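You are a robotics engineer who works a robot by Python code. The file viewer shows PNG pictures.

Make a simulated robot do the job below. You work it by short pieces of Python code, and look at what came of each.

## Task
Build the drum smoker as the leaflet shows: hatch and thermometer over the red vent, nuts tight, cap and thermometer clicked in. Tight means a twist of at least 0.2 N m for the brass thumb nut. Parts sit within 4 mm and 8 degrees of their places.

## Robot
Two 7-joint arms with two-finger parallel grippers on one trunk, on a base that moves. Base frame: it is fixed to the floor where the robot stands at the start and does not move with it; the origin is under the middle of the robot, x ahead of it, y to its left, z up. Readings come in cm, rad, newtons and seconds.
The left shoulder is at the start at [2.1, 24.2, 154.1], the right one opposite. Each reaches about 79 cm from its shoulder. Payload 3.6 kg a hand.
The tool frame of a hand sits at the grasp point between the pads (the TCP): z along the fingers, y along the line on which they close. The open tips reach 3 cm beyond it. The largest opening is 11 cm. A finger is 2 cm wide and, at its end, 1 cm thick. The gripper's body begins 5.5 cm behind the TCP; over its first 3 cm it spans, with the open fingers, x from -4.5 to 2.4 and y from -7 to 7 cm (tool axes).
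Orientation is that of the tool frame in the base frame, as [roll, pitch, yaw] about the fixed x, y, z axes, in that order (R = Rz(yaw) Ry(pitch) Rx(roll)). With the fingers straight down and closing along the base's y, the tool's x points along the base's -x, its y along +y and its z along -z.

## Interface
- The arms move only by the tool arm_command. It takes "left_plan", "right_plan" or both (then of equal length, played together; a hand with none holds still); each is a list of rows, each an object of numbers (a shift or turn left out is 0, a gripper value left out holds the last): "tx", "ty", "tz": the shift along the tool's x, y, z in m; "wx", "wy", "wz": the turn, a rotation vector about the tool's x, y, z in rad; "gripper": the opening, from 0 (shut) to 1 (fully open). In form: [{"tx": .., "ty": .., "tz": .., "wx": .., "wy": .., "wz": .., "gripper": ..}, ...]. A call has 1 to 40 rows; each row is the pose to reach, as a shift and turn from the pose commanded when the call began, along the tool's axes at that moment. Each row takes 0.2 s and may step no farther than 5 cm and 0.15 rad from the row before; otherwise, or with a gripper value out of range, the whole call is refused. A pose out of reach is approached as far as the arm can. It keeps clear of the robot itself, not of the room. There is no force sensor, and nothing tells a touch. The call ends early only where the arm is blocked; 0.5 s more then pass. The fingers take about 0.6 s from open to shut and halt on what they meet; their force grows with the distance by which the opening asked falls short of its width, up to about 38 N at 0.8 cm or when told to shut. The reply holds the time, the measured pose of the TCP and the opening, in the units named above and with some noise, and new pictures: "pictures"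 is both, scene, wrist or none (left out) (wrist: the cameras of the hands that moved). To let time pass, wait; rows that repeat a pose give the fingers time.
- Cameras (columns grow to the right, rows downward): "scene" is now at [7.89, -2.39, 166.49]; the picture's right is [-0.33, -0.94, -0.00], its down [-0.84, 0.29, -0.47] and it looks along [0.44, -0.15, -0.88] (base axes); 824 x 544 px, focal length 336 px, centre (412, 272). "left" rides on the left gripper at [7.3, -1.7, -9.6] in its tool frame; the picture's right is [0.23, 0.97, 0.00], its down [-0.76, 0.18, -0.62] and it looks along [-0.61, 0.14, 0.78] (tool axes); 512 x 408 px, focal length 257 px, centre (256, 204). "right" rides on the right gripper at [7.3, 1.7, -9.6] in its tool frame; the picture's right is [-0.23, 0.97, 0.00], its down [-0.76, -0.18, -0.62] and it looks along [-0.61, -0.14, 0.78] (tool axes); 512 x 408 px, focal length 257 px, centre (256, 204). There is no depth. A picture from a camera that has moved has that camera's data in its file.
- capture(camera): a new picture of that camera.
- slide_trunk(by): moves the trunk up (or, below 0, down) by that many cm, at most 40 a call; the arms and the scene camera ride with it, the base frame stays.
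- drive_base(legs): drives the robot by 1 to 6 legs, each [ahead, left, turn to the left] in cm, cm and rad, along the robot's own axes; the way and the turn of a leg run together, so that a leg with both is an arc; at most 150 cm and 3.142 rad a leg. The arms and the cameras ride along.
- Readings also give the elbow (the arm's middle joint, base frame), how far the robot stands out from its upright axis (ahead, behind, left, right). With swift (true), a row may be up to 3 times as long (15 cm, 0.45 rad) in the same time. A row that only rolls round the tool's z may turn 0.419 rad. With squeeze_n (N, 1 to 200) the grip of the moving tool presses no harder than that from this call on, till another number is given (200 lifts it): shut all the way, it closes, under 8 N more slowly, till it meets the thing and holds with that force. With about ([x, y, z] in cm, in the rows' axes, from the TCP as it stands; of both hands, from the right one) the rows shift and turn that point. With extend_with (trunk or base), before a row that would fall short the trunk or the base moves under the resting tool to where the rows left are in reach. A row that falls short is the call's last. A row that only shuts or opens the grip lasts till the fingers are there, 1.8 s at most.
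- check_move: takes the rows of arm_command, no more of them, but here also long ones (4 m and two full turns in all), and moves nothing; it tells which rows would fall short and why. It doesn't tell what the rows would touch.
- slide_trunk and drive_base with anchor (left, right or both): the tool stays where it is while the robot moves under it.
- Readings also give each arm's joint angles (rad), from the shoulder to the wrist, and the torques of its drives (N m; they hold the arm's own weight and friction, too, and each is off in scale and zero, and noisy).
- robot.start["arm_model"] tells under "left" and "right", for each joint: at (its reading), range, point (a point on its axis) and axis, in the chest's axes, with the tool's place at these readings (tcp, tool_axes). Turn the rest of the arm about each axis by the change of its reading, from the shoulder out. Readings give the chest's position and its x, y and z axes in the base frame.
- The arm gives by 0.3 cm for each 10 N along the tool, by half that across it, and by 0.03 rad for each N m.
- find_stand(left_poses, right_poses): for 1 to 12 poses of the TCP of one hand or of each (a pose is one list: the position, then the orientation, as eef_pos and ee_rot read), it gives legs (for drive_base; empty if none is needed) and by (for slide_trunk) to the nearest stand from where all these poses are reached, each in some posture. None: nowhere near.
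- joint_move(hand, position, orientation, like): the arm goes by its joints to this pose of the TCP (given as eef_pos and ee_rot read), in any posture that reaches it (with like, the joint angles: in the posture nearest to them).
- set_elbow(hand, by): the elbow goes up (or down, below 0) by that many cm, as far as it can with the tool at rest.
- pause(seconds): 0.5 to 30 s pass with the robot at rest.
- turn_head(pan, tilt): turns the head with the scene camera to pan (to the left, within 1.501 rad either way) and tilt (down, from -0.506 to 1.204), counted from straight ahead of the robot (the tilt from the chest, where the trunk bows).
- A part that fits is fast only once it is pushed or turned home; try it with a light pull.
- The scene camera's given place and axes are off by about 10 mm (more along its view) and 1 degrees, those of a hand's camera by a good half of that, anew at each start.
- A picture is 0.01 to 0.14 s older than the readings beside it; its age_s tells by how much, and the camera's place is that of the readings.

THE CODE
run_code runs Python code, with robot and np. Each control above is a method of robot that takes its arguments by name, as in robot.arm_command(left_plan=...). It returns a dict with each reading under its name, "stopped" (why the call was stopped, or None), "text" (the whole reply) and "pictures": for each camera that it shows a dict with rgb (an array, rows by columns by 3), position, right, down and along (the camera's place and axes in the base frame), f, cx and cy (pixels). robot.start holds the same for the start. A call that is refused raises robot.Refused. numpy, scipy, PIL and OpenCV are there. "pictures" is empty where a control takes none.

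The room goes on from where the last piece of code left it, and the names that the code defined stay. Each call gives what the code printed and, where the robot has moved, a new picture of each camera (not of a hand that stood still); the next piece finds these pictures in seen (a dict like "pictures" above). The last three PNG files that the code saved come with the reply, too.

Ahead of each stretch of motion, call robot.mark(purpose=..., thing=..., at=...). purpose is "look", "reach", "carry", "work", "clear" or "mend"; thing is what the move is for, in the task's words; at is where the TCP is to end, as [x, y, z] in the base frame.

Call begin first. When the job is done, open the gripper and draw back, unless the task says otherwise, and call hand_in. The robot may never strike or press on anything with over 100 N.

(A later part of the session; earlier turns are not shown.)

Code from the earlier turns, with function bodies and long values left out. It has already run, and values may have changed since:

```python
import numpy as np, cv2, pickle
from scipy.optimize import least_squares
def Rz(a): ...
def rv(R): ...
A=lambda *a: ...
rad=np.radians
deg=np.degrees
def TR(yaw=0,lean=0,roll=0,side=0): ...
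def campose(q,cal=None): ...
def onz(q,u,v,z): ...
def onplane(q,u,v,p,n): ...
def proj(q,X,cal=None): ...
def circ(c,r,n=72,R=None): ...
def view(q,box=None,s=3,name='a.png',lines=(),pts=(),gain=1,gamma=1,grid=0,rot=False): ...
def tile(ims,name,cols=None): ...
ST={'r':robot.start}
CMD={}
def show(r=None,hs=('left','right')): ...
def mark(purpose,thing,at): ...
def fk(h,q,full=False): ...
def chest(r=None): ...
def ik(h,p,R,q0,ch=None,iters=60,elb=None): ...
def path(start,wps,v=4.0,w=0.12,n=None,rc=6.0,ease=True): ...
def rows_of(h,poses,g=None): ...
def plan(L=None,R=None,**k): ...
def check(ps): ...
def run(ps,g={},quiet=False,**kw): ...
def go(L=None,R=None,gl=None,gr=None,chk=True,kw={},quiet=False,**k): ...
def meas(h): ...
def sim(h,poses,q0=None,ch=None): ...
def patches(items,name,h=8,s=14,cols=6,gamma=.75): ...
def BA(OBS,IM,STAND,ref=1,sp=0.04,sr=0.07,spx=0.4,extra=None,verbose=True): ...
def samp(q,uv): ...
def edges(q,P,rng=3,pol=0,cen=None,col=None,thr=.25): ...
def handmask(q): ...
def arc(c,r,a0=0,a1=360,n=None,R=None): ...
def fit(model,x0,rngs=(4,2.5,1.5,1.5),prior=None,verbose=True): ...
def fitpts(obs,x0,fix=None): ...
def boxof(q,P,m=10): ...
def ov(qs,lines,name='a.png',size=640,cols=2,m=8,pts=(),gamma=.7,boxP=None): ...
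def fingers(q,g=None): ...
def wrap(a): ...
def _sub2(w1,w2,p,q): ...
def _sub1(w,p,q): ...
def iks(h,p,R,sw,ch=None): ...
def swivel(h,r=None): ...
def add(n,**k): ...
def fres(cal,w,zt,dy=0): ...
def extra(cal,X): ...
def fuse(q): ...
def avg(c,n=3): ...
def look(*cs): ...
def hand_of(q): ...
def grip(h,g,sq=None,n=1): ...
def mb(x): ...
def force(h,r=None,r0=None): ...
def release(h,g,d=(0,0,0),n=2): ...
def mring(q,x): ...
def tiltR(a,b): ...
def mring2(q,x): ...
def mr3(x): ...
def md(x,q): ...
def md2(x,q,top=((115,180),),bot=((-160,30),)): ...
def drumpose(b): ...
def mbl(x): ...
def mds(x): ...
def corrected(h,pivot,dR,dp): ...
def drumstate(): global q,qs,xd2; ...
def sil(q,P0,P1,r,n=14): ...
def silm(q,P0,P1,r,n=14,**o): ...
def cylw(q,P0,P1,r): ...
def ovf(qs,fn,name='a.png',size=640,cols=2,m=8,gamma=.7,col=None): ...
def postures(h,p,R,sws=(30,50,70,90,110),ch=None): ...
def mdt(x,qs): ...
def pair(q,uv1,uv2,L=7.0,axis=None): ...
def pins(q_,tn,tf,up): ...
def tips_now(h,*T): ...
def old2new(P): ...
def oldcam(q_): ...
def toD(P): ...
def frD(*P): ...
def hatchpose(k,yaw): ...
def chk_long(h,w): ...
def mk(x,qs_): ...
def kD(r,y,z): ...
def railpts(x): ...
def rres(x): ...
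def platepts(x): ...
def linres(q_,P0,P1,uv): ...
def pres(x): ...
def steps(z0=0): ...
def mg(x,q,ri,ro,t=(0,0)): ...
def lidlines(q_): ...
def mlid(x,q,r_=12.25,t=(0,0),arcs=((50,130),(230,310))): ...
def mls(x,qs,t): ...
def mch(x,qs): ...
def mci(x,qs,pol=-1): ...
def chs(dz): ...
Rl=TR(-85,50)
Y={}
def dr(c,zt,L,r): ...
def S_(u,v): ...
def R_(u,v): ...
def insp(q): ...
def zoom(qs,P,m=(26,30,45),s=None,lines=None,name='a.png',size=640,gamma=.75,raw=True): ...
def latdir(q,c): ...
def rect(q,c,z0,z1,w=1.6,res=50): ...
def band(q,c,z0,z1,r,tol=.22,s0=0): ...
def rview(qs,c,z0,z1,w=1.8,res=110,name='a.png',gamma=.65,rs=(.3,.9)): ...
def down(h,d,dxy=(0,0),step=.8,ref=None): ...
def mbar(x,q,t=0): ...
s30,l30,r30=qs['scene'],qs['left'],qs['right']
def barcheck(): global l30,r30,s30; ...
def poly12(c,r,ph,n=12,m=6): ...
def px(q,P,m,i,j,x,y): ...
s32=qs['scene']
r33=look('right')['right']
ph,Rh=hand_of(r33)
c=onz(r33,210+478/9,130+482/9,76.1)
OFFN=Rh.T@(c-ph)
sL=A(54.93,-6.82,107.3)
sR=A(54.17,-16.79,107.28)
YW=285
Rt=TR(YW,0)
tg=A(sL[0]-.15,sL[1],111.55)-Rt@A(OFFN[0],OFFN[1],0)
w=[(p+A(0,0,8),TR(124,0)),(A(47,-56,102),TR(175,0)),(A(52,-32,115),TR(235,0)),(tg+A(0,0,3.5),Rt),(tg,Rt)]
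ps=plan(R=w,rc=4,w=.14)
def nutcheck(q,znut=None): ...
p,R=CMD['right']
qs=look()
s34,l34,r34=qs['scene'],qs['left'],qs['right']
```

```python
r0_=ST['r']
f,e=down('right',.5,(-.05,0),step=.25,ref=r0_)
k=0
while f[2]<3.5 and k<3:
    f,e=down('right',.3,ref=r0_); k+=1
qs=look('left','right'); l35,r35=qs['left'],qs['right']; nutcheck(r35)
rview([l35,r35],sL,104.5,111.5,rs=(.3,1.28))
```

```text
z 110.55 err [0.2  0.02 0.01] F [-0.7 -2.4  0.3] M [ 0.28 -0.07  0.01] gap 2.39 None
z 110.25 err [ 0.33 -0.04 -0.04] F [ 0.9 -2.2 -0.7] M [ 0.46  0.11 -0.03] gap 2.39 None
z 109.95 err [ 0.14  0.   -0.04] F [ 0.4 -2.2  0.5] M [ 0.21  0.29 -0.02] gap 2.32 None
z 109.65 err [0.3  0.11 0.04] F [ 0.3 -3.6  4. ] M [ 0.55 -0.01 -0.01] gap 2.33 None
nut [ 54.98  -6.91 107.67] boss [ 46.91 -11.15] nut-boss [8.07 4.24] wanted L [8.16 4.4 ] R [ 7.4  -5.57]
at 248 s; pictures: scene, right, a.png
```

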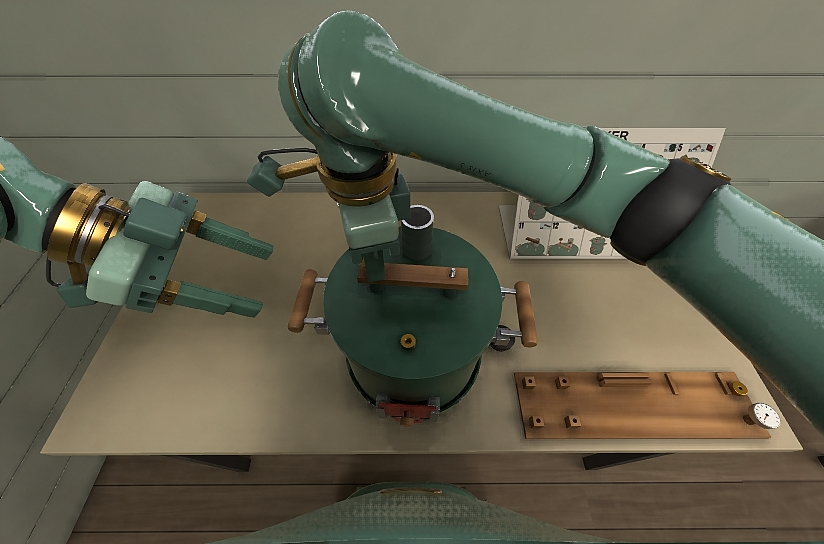

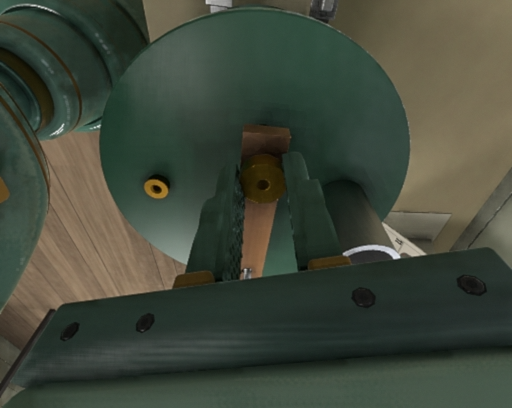

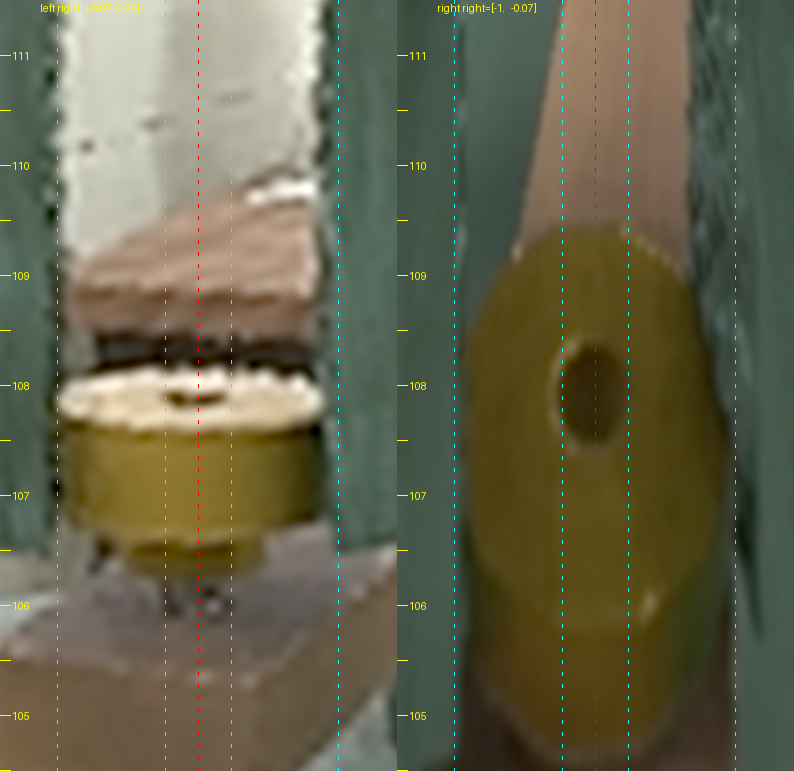

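```python
r_nut=ST['r']
PP=A(50.0,-.8,104.75)
mark('reach','lid (to steady it)',PP-A(0,0,.4))
w=[(A(50.2,2,108.5),Rl),(PP+A(0,0,1.2),Rl),(PP,Rl)]
ps=plan(L=w,v=2.5,rc=2); n=len(ps['left']); print(n)
go(L=w,v=2.5,rc=2,gl=[.35,.12]+[0.03]*(n-2),kw=dict(squeeze_n=10))
l36=look('left')['left']; rl0=ST['r']
print(force('right',r0=r_nut))
view(l36,(180,100,360,260),6,'a.png',gamma=.8,grid=10);
```

```text
6
t 249.4 stopped None
left [ 50.09  -0.71 104.66] z [ 0.068 -0.765 -0.64 ] y [ 0.996  0.089 -0.001] gap 4.19 err [ 0.09  0.09 -0.09] [-0.2   0.04  0.1 ]
   q [0.319, 0.721, -0.44, 2.293, 1.81, -1.543, -0.127] tau [7.7, 4.95, 4.11, 4.89, 0.53, 0.6, 0.05] elbow [ 30.  32. 106.]
(array([0.3, 1.6, 0.2]), array([-0.36,  0.17, -0.01]))
at 251 s; pictures: scene, left, a.png
```

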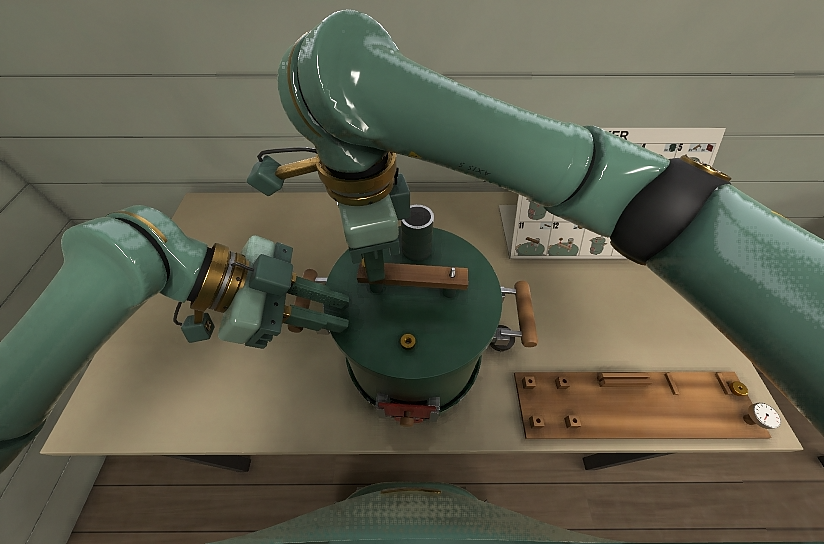

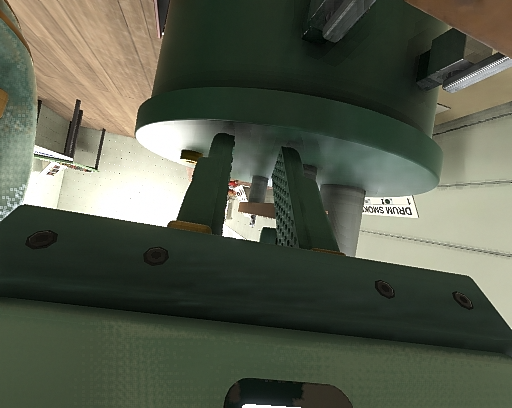

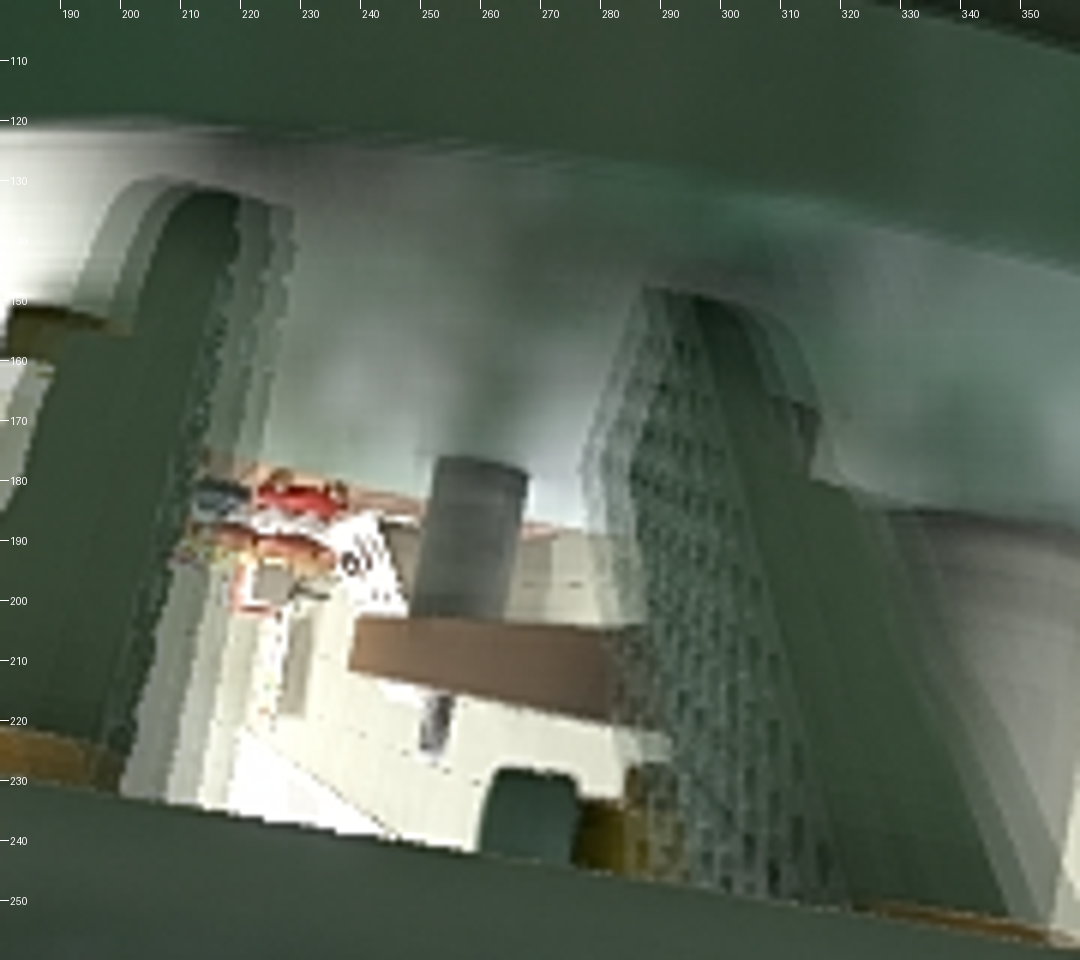

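```python
f,e=down('left',.35,ref=rl0)
k=0
while f[2]<4.5 and k<3:
    f,e=down('left',.15,ref=rl0); k+=1
l36=look('left')['left']; print('right',force('right',r0=r_nut))
view(l36,(200,130,360,270),6,'a.png',gamma=.8,grid=10);
```

```text
z 104.4 err [-0.   -0.06  0.21] F [-0.1 -2.6  7. ] M [ 0.48  0.19 -0.01] gap 0.42 None
right (array([ 2. ,  2.4, -0.7]), array([-0.21,  0.33,  0.06]))
at 252 s; pictures: scene, left, a.png
```

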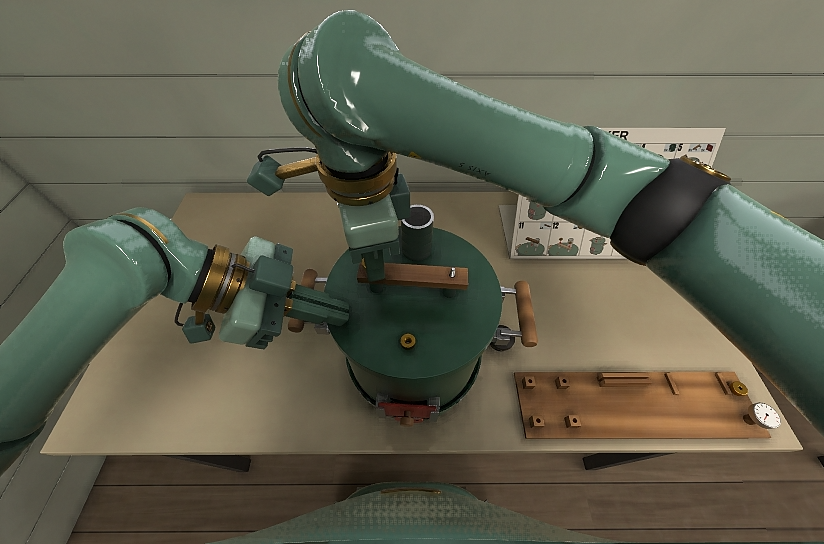

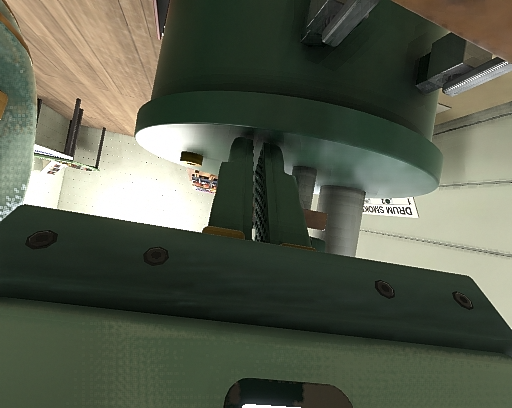

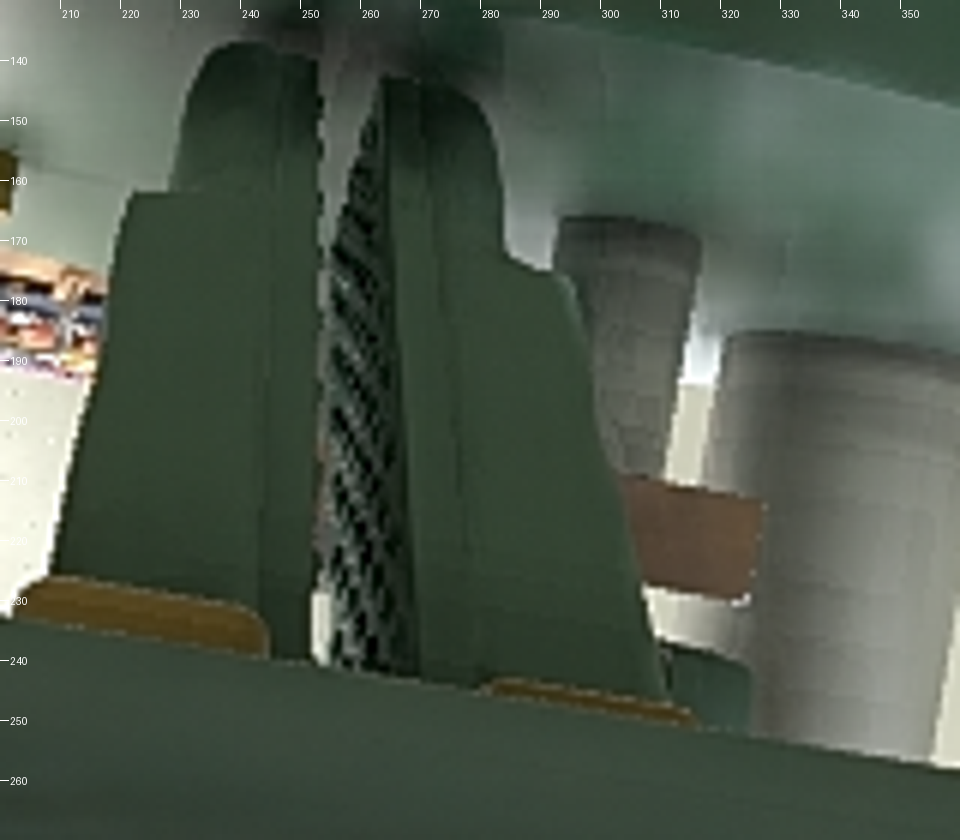

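```python
LOG=[]
def tau7(n=4):
    t=[]
    for i in range(n):
        r=robot.capture(camera='right')
        if 'right_joint torques' in r: t.append(r['right_joint torques']); ST['r']=r
    return np.mean(t,0) if t else np.array(ST['r']['right_joint torques'])
def turn(dg,dz=0,step=8.,ref=None):
    p,R=CMD['right']; piv=p+R@A(OFFN[0],OFFN[1],0); n=int(np.ceil(abs(dg)/step)); P=[]
    for i in range(1,n+1):
        dR=Rz(-rad(dg)*i/n); P.append((piv+dR@(p-piv)-A(0,0,dz*i/n),dR@R))
    r=run({'right':P},{},quiet=True); t_=r['right_joint torques'][6]
    pm,Rm=meas('right'); e=pm-CMD['right'][0]; er=deg(rv(Rm@CMD['right'][1].T))
    T=tau7(); f=force('right',r0=ref or r_nut)
    yaw=deg(np.arctan2(-CMD['right'][1][0,1],CMD['right'][1][1,1]))
    print('yaw %.0f z %.2f'%(yaw,CMD['right'][0][2]),'err',e.round(2),'yawerr %.2f'%er[2],'tau7',t_,T[6].round(3),'F',f[0],'gap',r['right_finger_gap'],'j7',r['right_joint angles'][6],r['stopped'],'| left',force('left',r0=rl0)[0])
    return T[6],f[0],e
print(tau7())
mark('work','brass thumb nut',CMD['right'][0]-A(0,0,.4))
turn(90,.08);
```

```text
[12.82 -1.71  5.82  2.07  0.08 -0.08  0.01]
yaw -165 z 109.57 err [0.05 0.06 0.06] yawerr -0.10 tau7 -0.01 -0.01 F [-2.9  8.3  0.8] gap 2.32 j7 -1.136 None | left [-0.7 -1.1  6.3]
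at 255 s; pictures: scene, right
```

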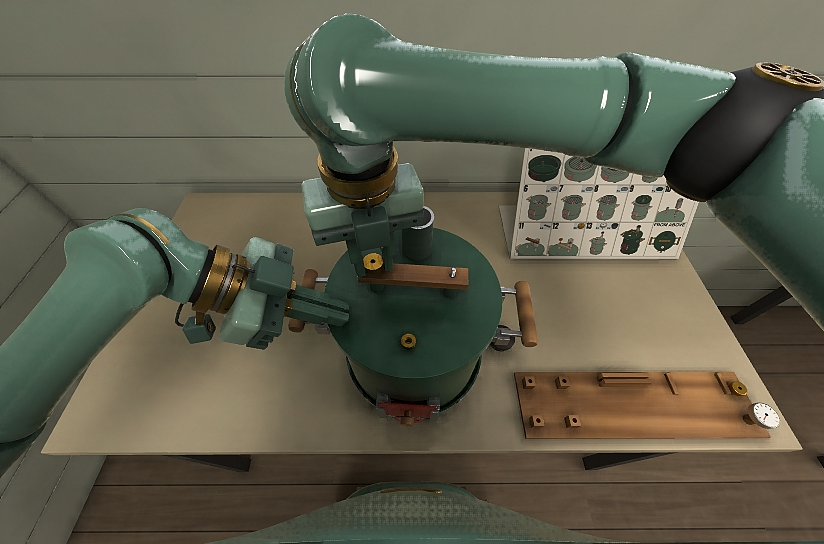

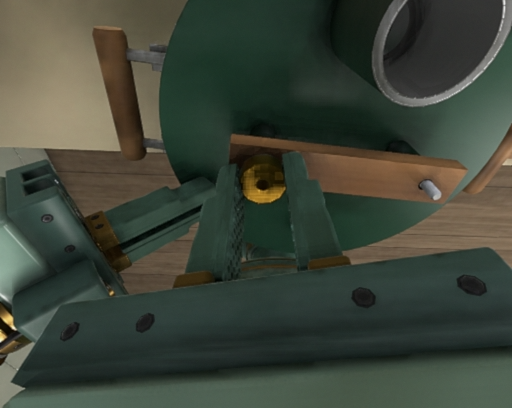

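```python
s36=look('scene')['scene']; rview([s36],sL,104.5,111.5,rs=(.3,1.28),name='b.png')
t,f,e=turn(75,.07)
if abs(t)<.08: t,f,e=turn(60,.05)
qs=look('scene','left'); rview([s36,qs['scene'],qs['left']],sL,104.5,111.5,rs=(.3,1.28),w=3)
```

```text
yaw 120 z 109.50 err [0.13 0.13 0.1 ] yawerr 0.13 tau7 0.07 0.07 F [-3.8  9.   0.2] gap 2.33 j7 0.024 None | left [-1.1 -0.8  5.6]
yaw 60 z 109.45 err [0.25 0.06 0.22] yawerr -0.03 tau7 0.0 0.0 F [-5.1  8.3 -1.3] gap 2.32 j7 0.944 None | left [-0.9 -1.1  6.8]
at 259 s; pictures: scene, right, b.png, a.png
```

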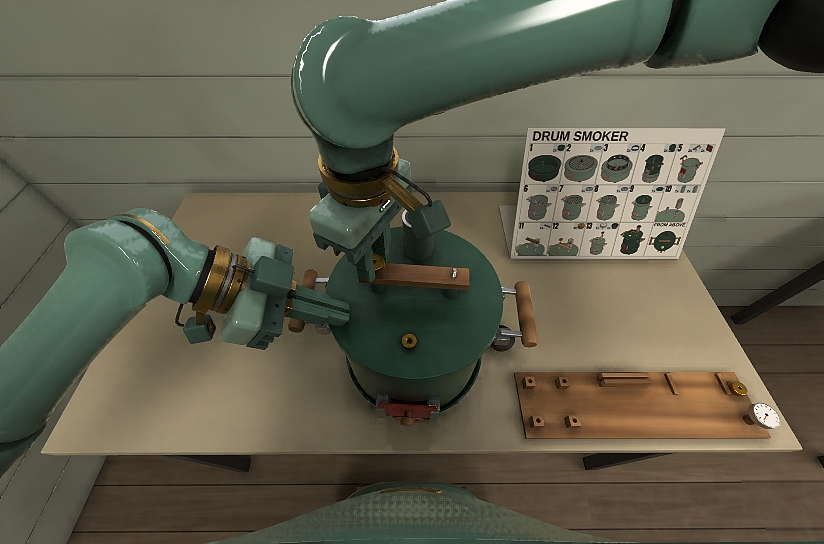

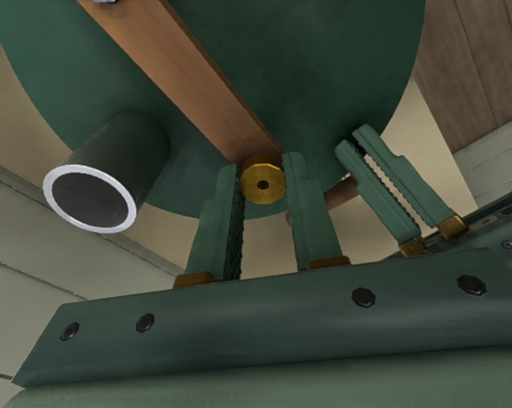

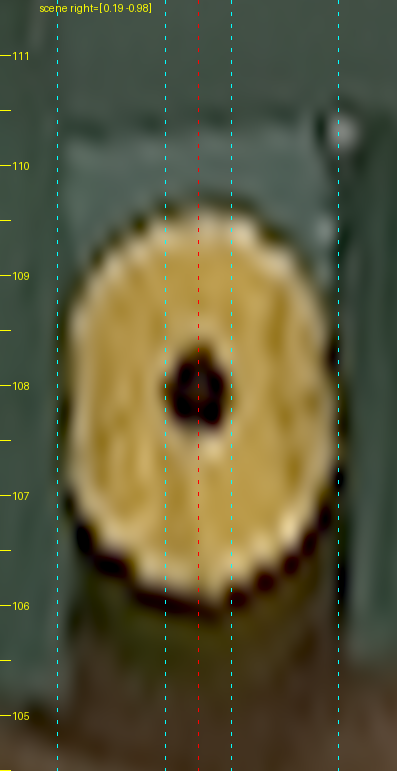

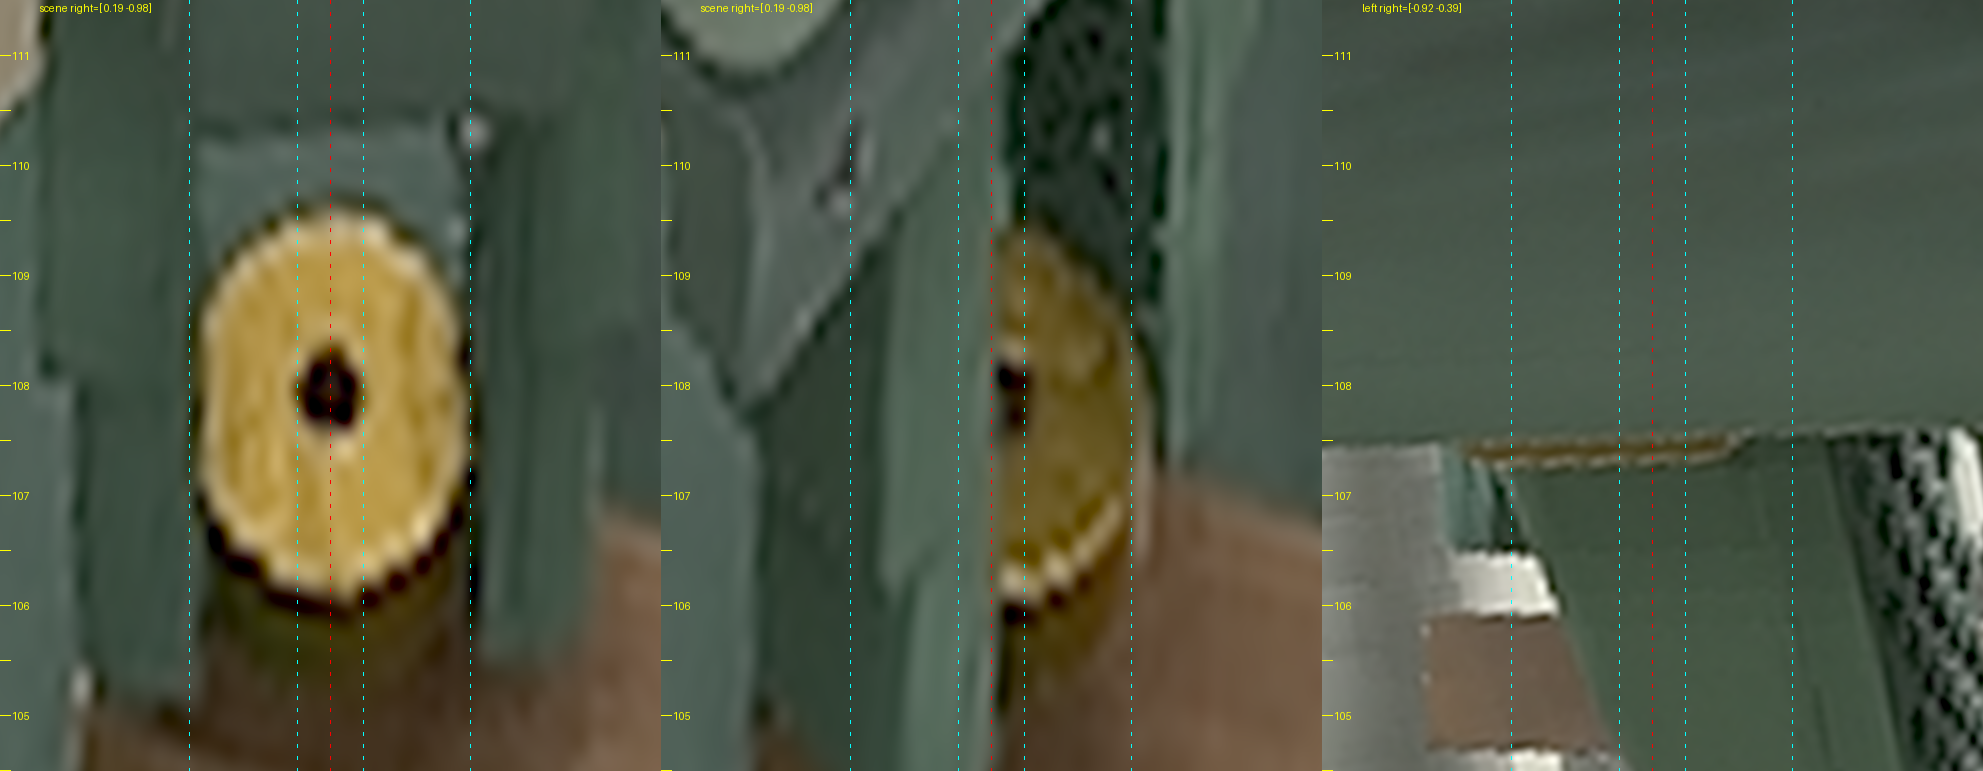

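```python
s37=qs['scene']; r37=look('right')['right']
def lidpose(q,v=False):
    b=fit(lambda x:[(q,arc(np.r_[x,102.65],.9,-100,100),dict(cen=np.r_[x,102.65],pol=-1)),(q,arc(np.r_[x,102.65],.36),dict(cen=np.r_[x,102.65],pol=1))],Y['boss'][:2],rngs=(2.5,1.5,1),verbose=v)
    c=fit(lambda x:mls(np.r_[x,101.75,12.2],q,(0,0)),A(54.5,-11.8),rngs=(2.5,1.5,1),verbose=v)
    return b.round(2),c.round(2),round(deg(np.arctan2(*(c-b)[[1,0]])),2)
for n,q in (('s32',s32),('s34',s34),('s36',s36),('s37',s37)):
    print(n,lidpose(q),campose(q)[0].round(2),'handle',onz(q,527,313,98).round(2))
for q in (r37,):
    x=fit(lambda x:mch(np.r_[x,2.2,1.8],[q]),A(61.7,-12.4,108.75),rngs=(5,2.5,1.2)); print(hand_of(q)[0]-x)
x=fit(lambda x:mch(np.r_[x,2.2,1.8],[r30]),A(61.7,-12.4,108.75),rngs=(5,2.5,1.2)); print(hand_of(r30)[0]-x)
```

```text
s32 (array([ 46.72, -11.25]), array([ 54.61, -11.83]), np.float64(-4.2)) [ 30.   -11.63 140.89] handle [ 53.06 -28.25  98.  ]
s34 (array([ 46.73, -11.23]), array([ 54.61, -11.78]), np.float64(-4.0)) [ 30.01 -11.59 140.95] handle [ 53.1  -28.24  98.  ]
s36 (array([ 46.77, -11.2 ]), array([ 54.66, -11.78]), np.float64(-4.23)) [ 29.9  -11.54 140.96] handle [ 53.04 -28.22  98.  ]
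s37 (array([ 46.78, -11.31]), array([ 54.63, -11.88]), np.float64(-4.15)) [ 29.95 -11.54 140.96] handle [ 53.08 -28.22  98.  ]
[ 61.612 -12.479 108.699] sd [0.013 0.002 0.011] | [(90, 0.17), (90, 0.28)]
[-6.75   5.583  0.976]
[ 61.616 -12.199 108.746] sd [0.011 0.008 0.013] | [(90, 0.18), (90, 0.22)]
[-7.167  0.617  2.082]
at 259 s; pictures: none, as the robot has not moved
```

```python
r_a=ST['r']
t,f,e=turn(60,0,ref=r_a)
if abs(t)<.1: 
    r_a=ST['r']; t,f,e=turn(60,0,ref=r_a)
qs=look(); s38,l38,r38=qs['scene'],qs['left'],qs['right']; print(lidpose(s38)); show(hs=('right',))
rview([s36,s38,l38],sL,104.5,111.5,rs=(.3,1.28),w=2.5)
```

```text
yaw -0 z 109.45 err [ 0.3  -0.04  0.19] yawerr 0.02 tau7 0.01 0.01 F [-0.1 -1.1  1.1] gap 2.32 j7 1.834 None | left [-0.3 -1.6  6.5]
yaw -60 z 109.45 err [ 0.36 -0.07  0.25] yawerr -0.08 tau7 0.01 0.01 F [-5.8 -2.8  2.8] gap 2.32 j7 2.709 None | left [-0.3 -0.5  5.7]
(array([ 46.76, -11.28]), array([ 54.65, -11.92]), np.float64(-4.68))
t 263.2 stopped None
right [ 54.99  -6.96 109.7 ] z [ 0.001  0.003 -1.   ] y [0.867 0.499 0.003] gap 2.32 err [ 0.36 -0.07  0.25] [ 0.17 -0.07 -0.08]
   q [2.236, -0.098, -2.204, 1.693, 2.515, -1.084, 2.709] tau [11.13, 2.66, 4.02, -1.91, 0.08, 0.25, 0.01] elbow [ 48. -30. 144.]
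at 263 s; pictures: scene, right, a.png
```

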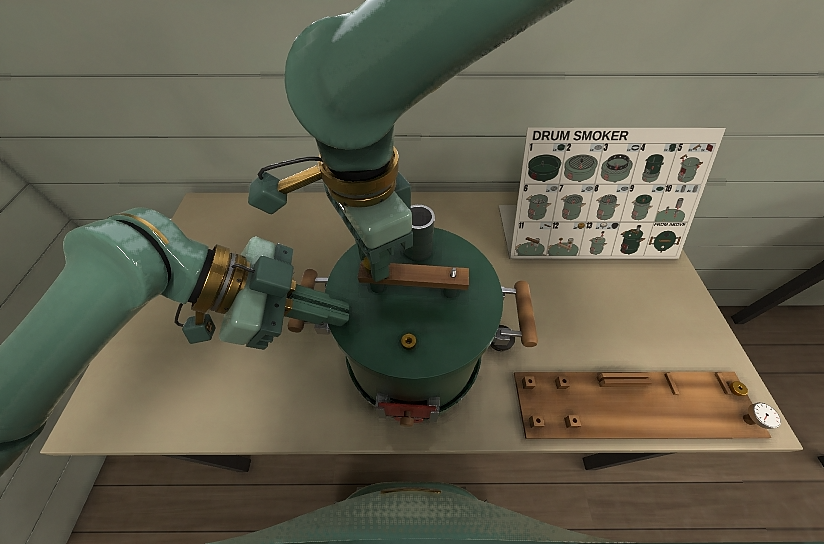

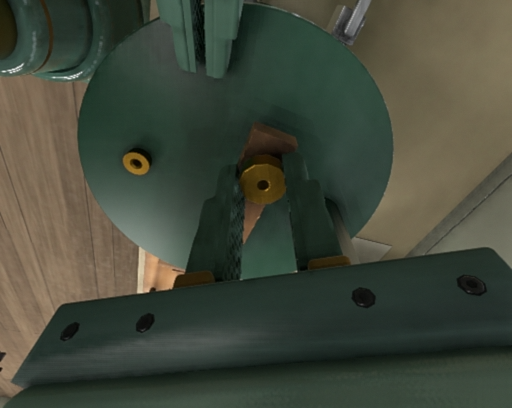

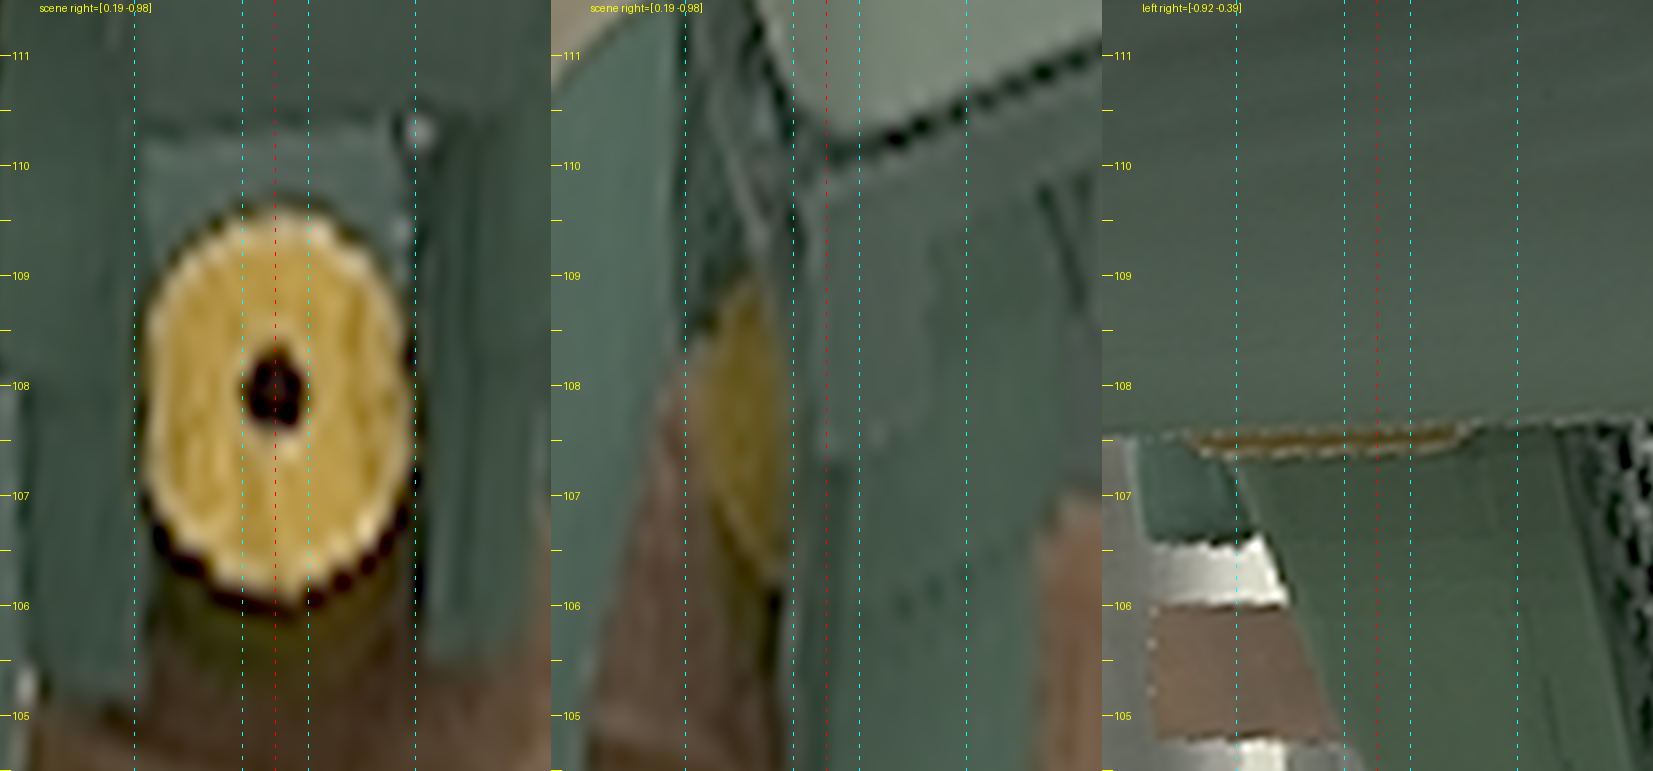

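```python
def nut_in_hand(q,zt=2.06):
    ph,Rh=hand_of(q); c0=ph+Rh@A(OFFN[0],OFFN[1],zt)
    x=fit(lambda x:[(q,arc(np.r_[x[:2],c0[2]],x[2]),dict(cen=np.r_[x[:2],c0[2]],pol=1,thr=.02))],np.r_[c0[:2],.33],rngs=(2.5,1.5,1),verbose=False)
    return proj(q,np.r_[x[:2],c0[2]]).ravel().round(2),x[2].round(3)
def hand_over_lid(q,arcs):
    x=fit(lambda x:[(q,arc(x,12.2,a,b),dict(cen=x,pol=1)) for a,b in arcs],A(54.6,-11.85,101.75),rngs=(4,2,1.2)); return (hand_of(q)[0]-x).round(3)
for n,q in (('r34',r34),('r35',r35),('r38',r38)):
    print(n,hand_over_lid(q,((-15,50),(150,215))))
ims=[view(q,(240,160,290,210),10,None,gamma=.6,grid=10) for q in (r33,r34,r35,r37,r38)]
tile(ims,'a.png',3)
rview([l36,l38],sL,104.5,108,rs=(.3,1.28),w=2.5,name='b.png',res=160)
```

```text
[ 54.56  -11.997 101.491] sd [0.008 0.017 0.014] | [(16, 0.07), (14, 0.11)]
r34 [0.417 5.172 9.443]
[ 54.613 -11.95  101.55 ] sd [0.007 0.016 0.013] | [(16, 0.1), (13, 0.07)]
r35 [0.35  5.121 8.185]
[ 54.628 -12.046 101.625] sd [0.007 0.018 0.015] | [(13, 0.04), (14, 0.17)]
r38 [0.392 5.102 8.058]
at 263 s; pictures: a.png, b.png
```

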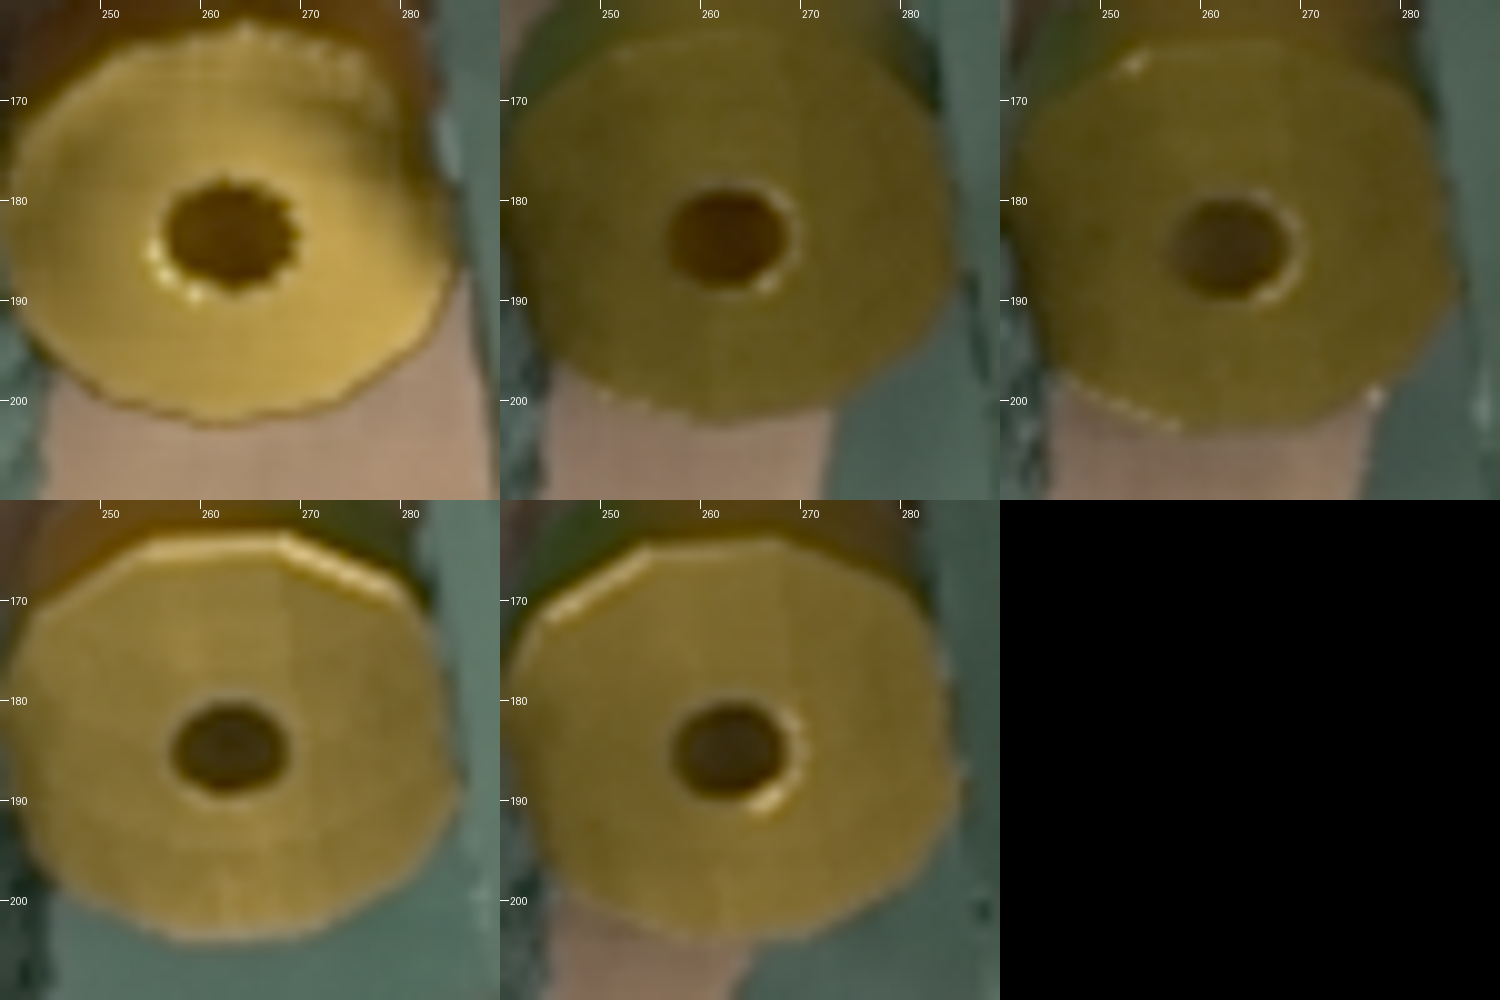

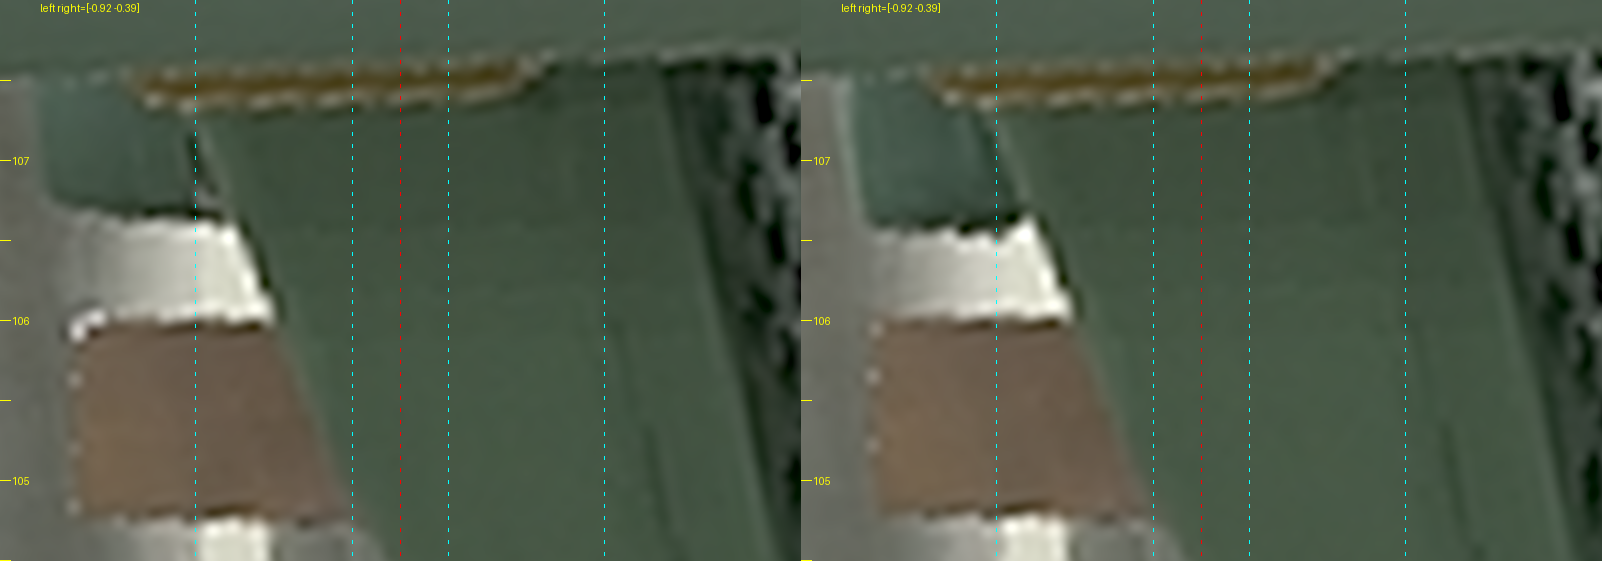

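```python
def roll(dg,dp=(0,0,0),step=20.,g=None,kw={}):
    """pure roll about the tool's own z; dg>0 = clockwise from above"""
    p,R=CMD['right']; n=int(np.ceil(abs(dg)/step)); P=[(p+np.asarray(dp,float)*i/n,R@Rz(rad(dg)*i/n)) for i in range(1,n+1)]
    return run({'right':P},{} if g is None else {'right':g},quiet=True,**kw)
release('right',3.4/11,(.1,0,.2),n=1); print(meas('right')[0],CMD['right'][0],ST['r']['right_finger_gap'])
try:
    roll(-330,step=22)
except robot.Refused as ex: print('refused',ex)
show(hs=('right',))
qs=look(); s39,l39,r39=qs['scene'],qs['left'],qs['right']; print(lidpose(s39)); print(hand_over_lid(r39,((-15,50),(150,215))))
view(r39,(225,145,305,225),10,'a.png',gamma=.6,grid=10);
```

```text
[ 55.01   -6.948 109.68 ] [ 54.732  -6.895 109.65 ] 3.44
t 267.3 stopped None
right [ 54.83  -6.94 109.59] z [-0.005 -0.003 -1.   ] y [ 1.     0.009 -0.005] gap 3.44 err [ 0.1  -0.04 -0.06] [-0.17  0.26  0.53]
   q [1.335, 0.047, -1.246, 1.686, 2.232, -2.447, -2.232] tau [13.26, -2.04, 6.6, 2.35, -0.01, -0.05, 0.02] elbow [ 52. -34. 120.]
(array([ 46.77, -11.29]), array([ 54.63, -11.86]), np.float64(-4.18))
[ 54.501 -12.127 101.553] sd [0.007 0.015 0.013] | [(16, 0.1), (12, 0.05)]
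[0.386 5.173 8.039]
at 267 s; pictures: scene, right, a.png
```

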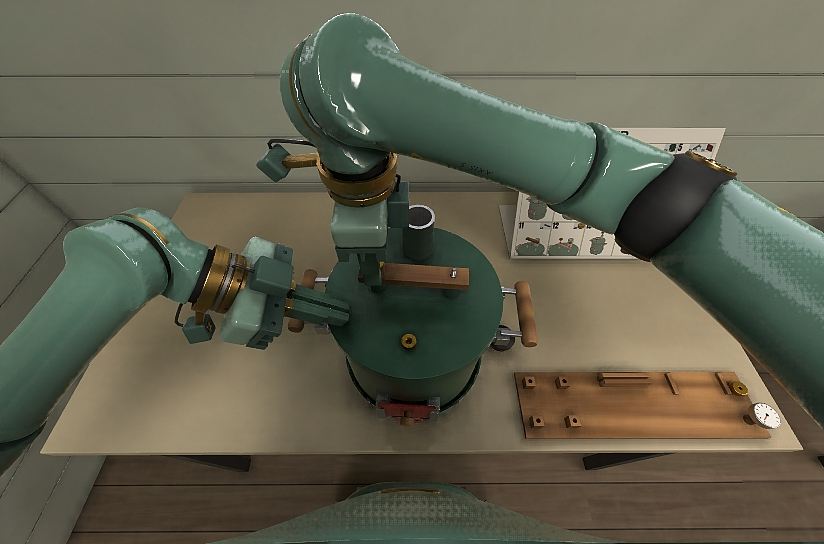

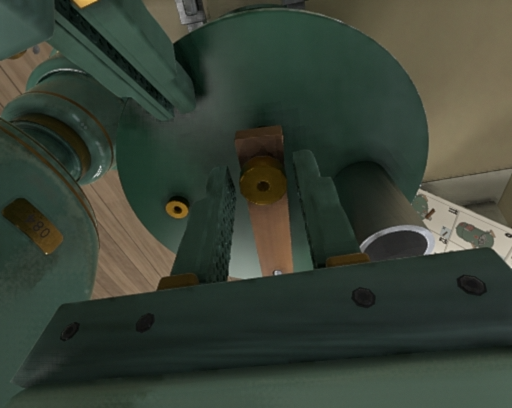

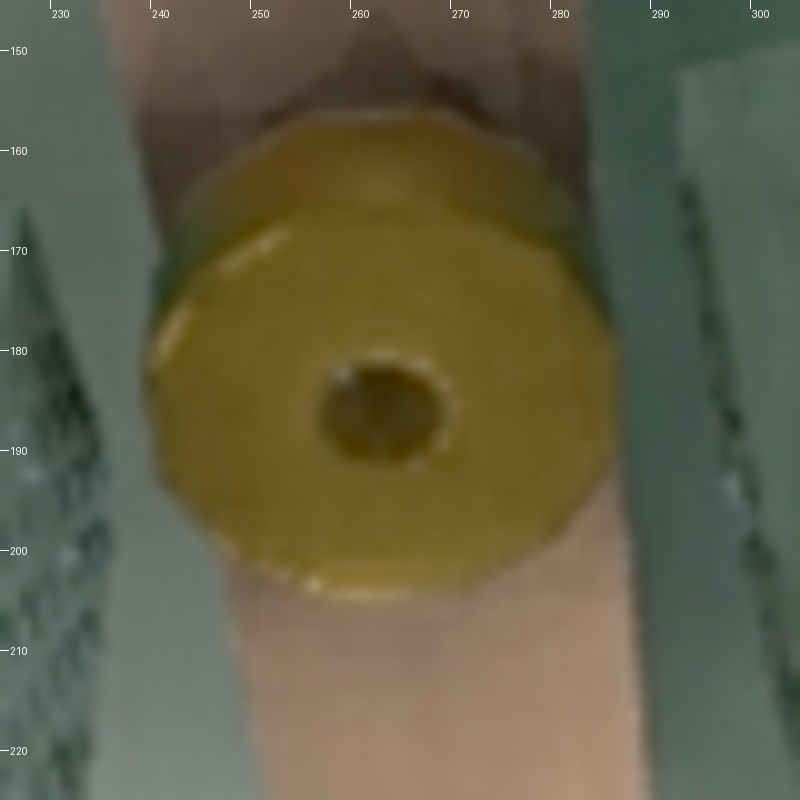

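```python
def hole_tool(q,uv,zt):
    ph,Rh=hand_of(q); return (Rh.T@(onplane(q,*uv,ph+Rh@A(0,0,zt),Rh[:,2])-ph)).round(3)
for zt in (1.7,1.8,1.9,2.0): print(hole_tool(r39,(263.0,186.3),zt),hole_tool(r33,(263.1,183.6),zt))
# size-based depth from the polygon
V=[(147,375),(160,470),(216,548),(312,591),(412,598),(502,573),(577,518),(621,442),(616,345),(570,268)]
for zt in (1.7,1.9,2.1):
    P=np.array([hole_tool(r39,(225+x/10,145+y/10),zt) for x,y in V]); s=least_squares(lambda x:np.linalg.norm(P[:,:2]-x[:2],axis=1)-x[2],A(0,0,1.3)).x; print(zt,s, deg(np.angle(np.exp(12j*np.arctan2(P[:,1]-s[1],P[:,0]-s[0])).mean()))/12)
print(OFFN, hand_of(r33)[0], hand_of(r35)[0], hand_of(r39)[0])
```

```text
[-0.     0.003  1.7  ] [0.164 0.043 1.7  ]
[-0.068 -0.009  1.8  ] [0.097 0.031 1.8  ]
[-0.136 -0.022  1.9  ] [0.03  0.019 1.9  ]
[-0.205 -0.035  2.   ] [-0.036  0.006  2.   ]
1.7 [-0.002  0.029  1.248] -4.087258611506765
1.9 [-0.138  0.004  1.271] -4.0966878772572874
2.1 [-0.275 -0.021  1.294] -4.117584557333032
[-0.075 -0.     2.062] [ 43.005 -67.896  78.162] [ 54.962  -6.83  109.734] [ 54.887  -6.954 109.592]
at 267 s; pictures: none, as the robot has not moved
```

```python
def rstat(r,tag=''):
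    pm,Rm=meas('right'); e=pm-CMD['right'][0]; er=deg(rv(Rm@CMD['right'][1].T)); yaw=deg(np.arctan2(-CMD['right'][1][0,1],CMD['right'][1][1,1]))
    print(tag,'yaw %.0f z %.2f'%(yaw,pm[2]),'err',e.round(2),'yawerr %.2f'%er[2],'tau7',r['right_joint torques'][6],'gap',r['right_finger_gap'],'j7',r['right_joint angles'][6],r['stopped'],'| left',force('left',r0=rl0)[0],'t',r['time'])
    return r['right_joint torques'][6]
p,R=CMD['right']; CMD['right']=(p,R)
r=run({'right':[(p+A(.05,-.03,0),R)]},{'right':0},quiet=True,squeeze_n=25); rstat(r,'grip')
if r['right_finger_gap']>2.6: r=grip('right',0); rstat(r,'grip')
for k in range(3):
    r=roll(110,(0,0,-.2 if k==0 else -.04),step=16); t=rstat(r)
    if abs(t)>.12: break
qs=look(); s40,l40,r40=qs['scene'],qs['left'],qs['right']; print(lidpose(s40)); print(hand_over_lid(r40,((-15,50),(150,215))))
tile([view(q,(240,160,290,210),10,None,gamma=.6,grid=10) for q in (r38,r39,r40)],'a.png',3)
rview([l38,l40],sL,104.5,108,rs=(.3,1.28),w=2.5,name='b.png',res=160)
```

```text
grip yaw -90 z 109.64 err [ 0.14  0.15 -0.01] yawerr 0.13 tau7 -0.13 gap 2.48 j7 -2.231 None | left [-0.4 -0.6  6.3] t 268.1
 yaw 160 z 109.60 err [0.14 0.12 0.15] yawerr -0.45 tau7 0.05 gap 2.48 j7 -0.567 None | left [-0.7  0.7  6.3] t 270.0
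 yaw 50 z 109.56 err [0.06 0.02 0.15] yawerr -0.35 tau7 0.02 gap 2.47 j7 1.119 None | left [ 0.1 -1.5  6. ] t 271.9
 yaw -60 z 109.51 err [0.08 0.05 0.14] yawerr -0.08 tau7 -0.01 gap 2.47 j7 2.69 None | left [ 0.8 -2.1  5.9] t 273.6
(array([ 46.82, -11.25]), array([ 54.69, -11.9 ]), np.float64(-4.72))
[ 54.624 -12.062 101.603] sd [0.007 0.018 0.015] | [(13, 0.05), (13, 0.17)]
[0.371 5.154 7.862]
at 274 s; pictures: scene, right, a.png, b.png
```

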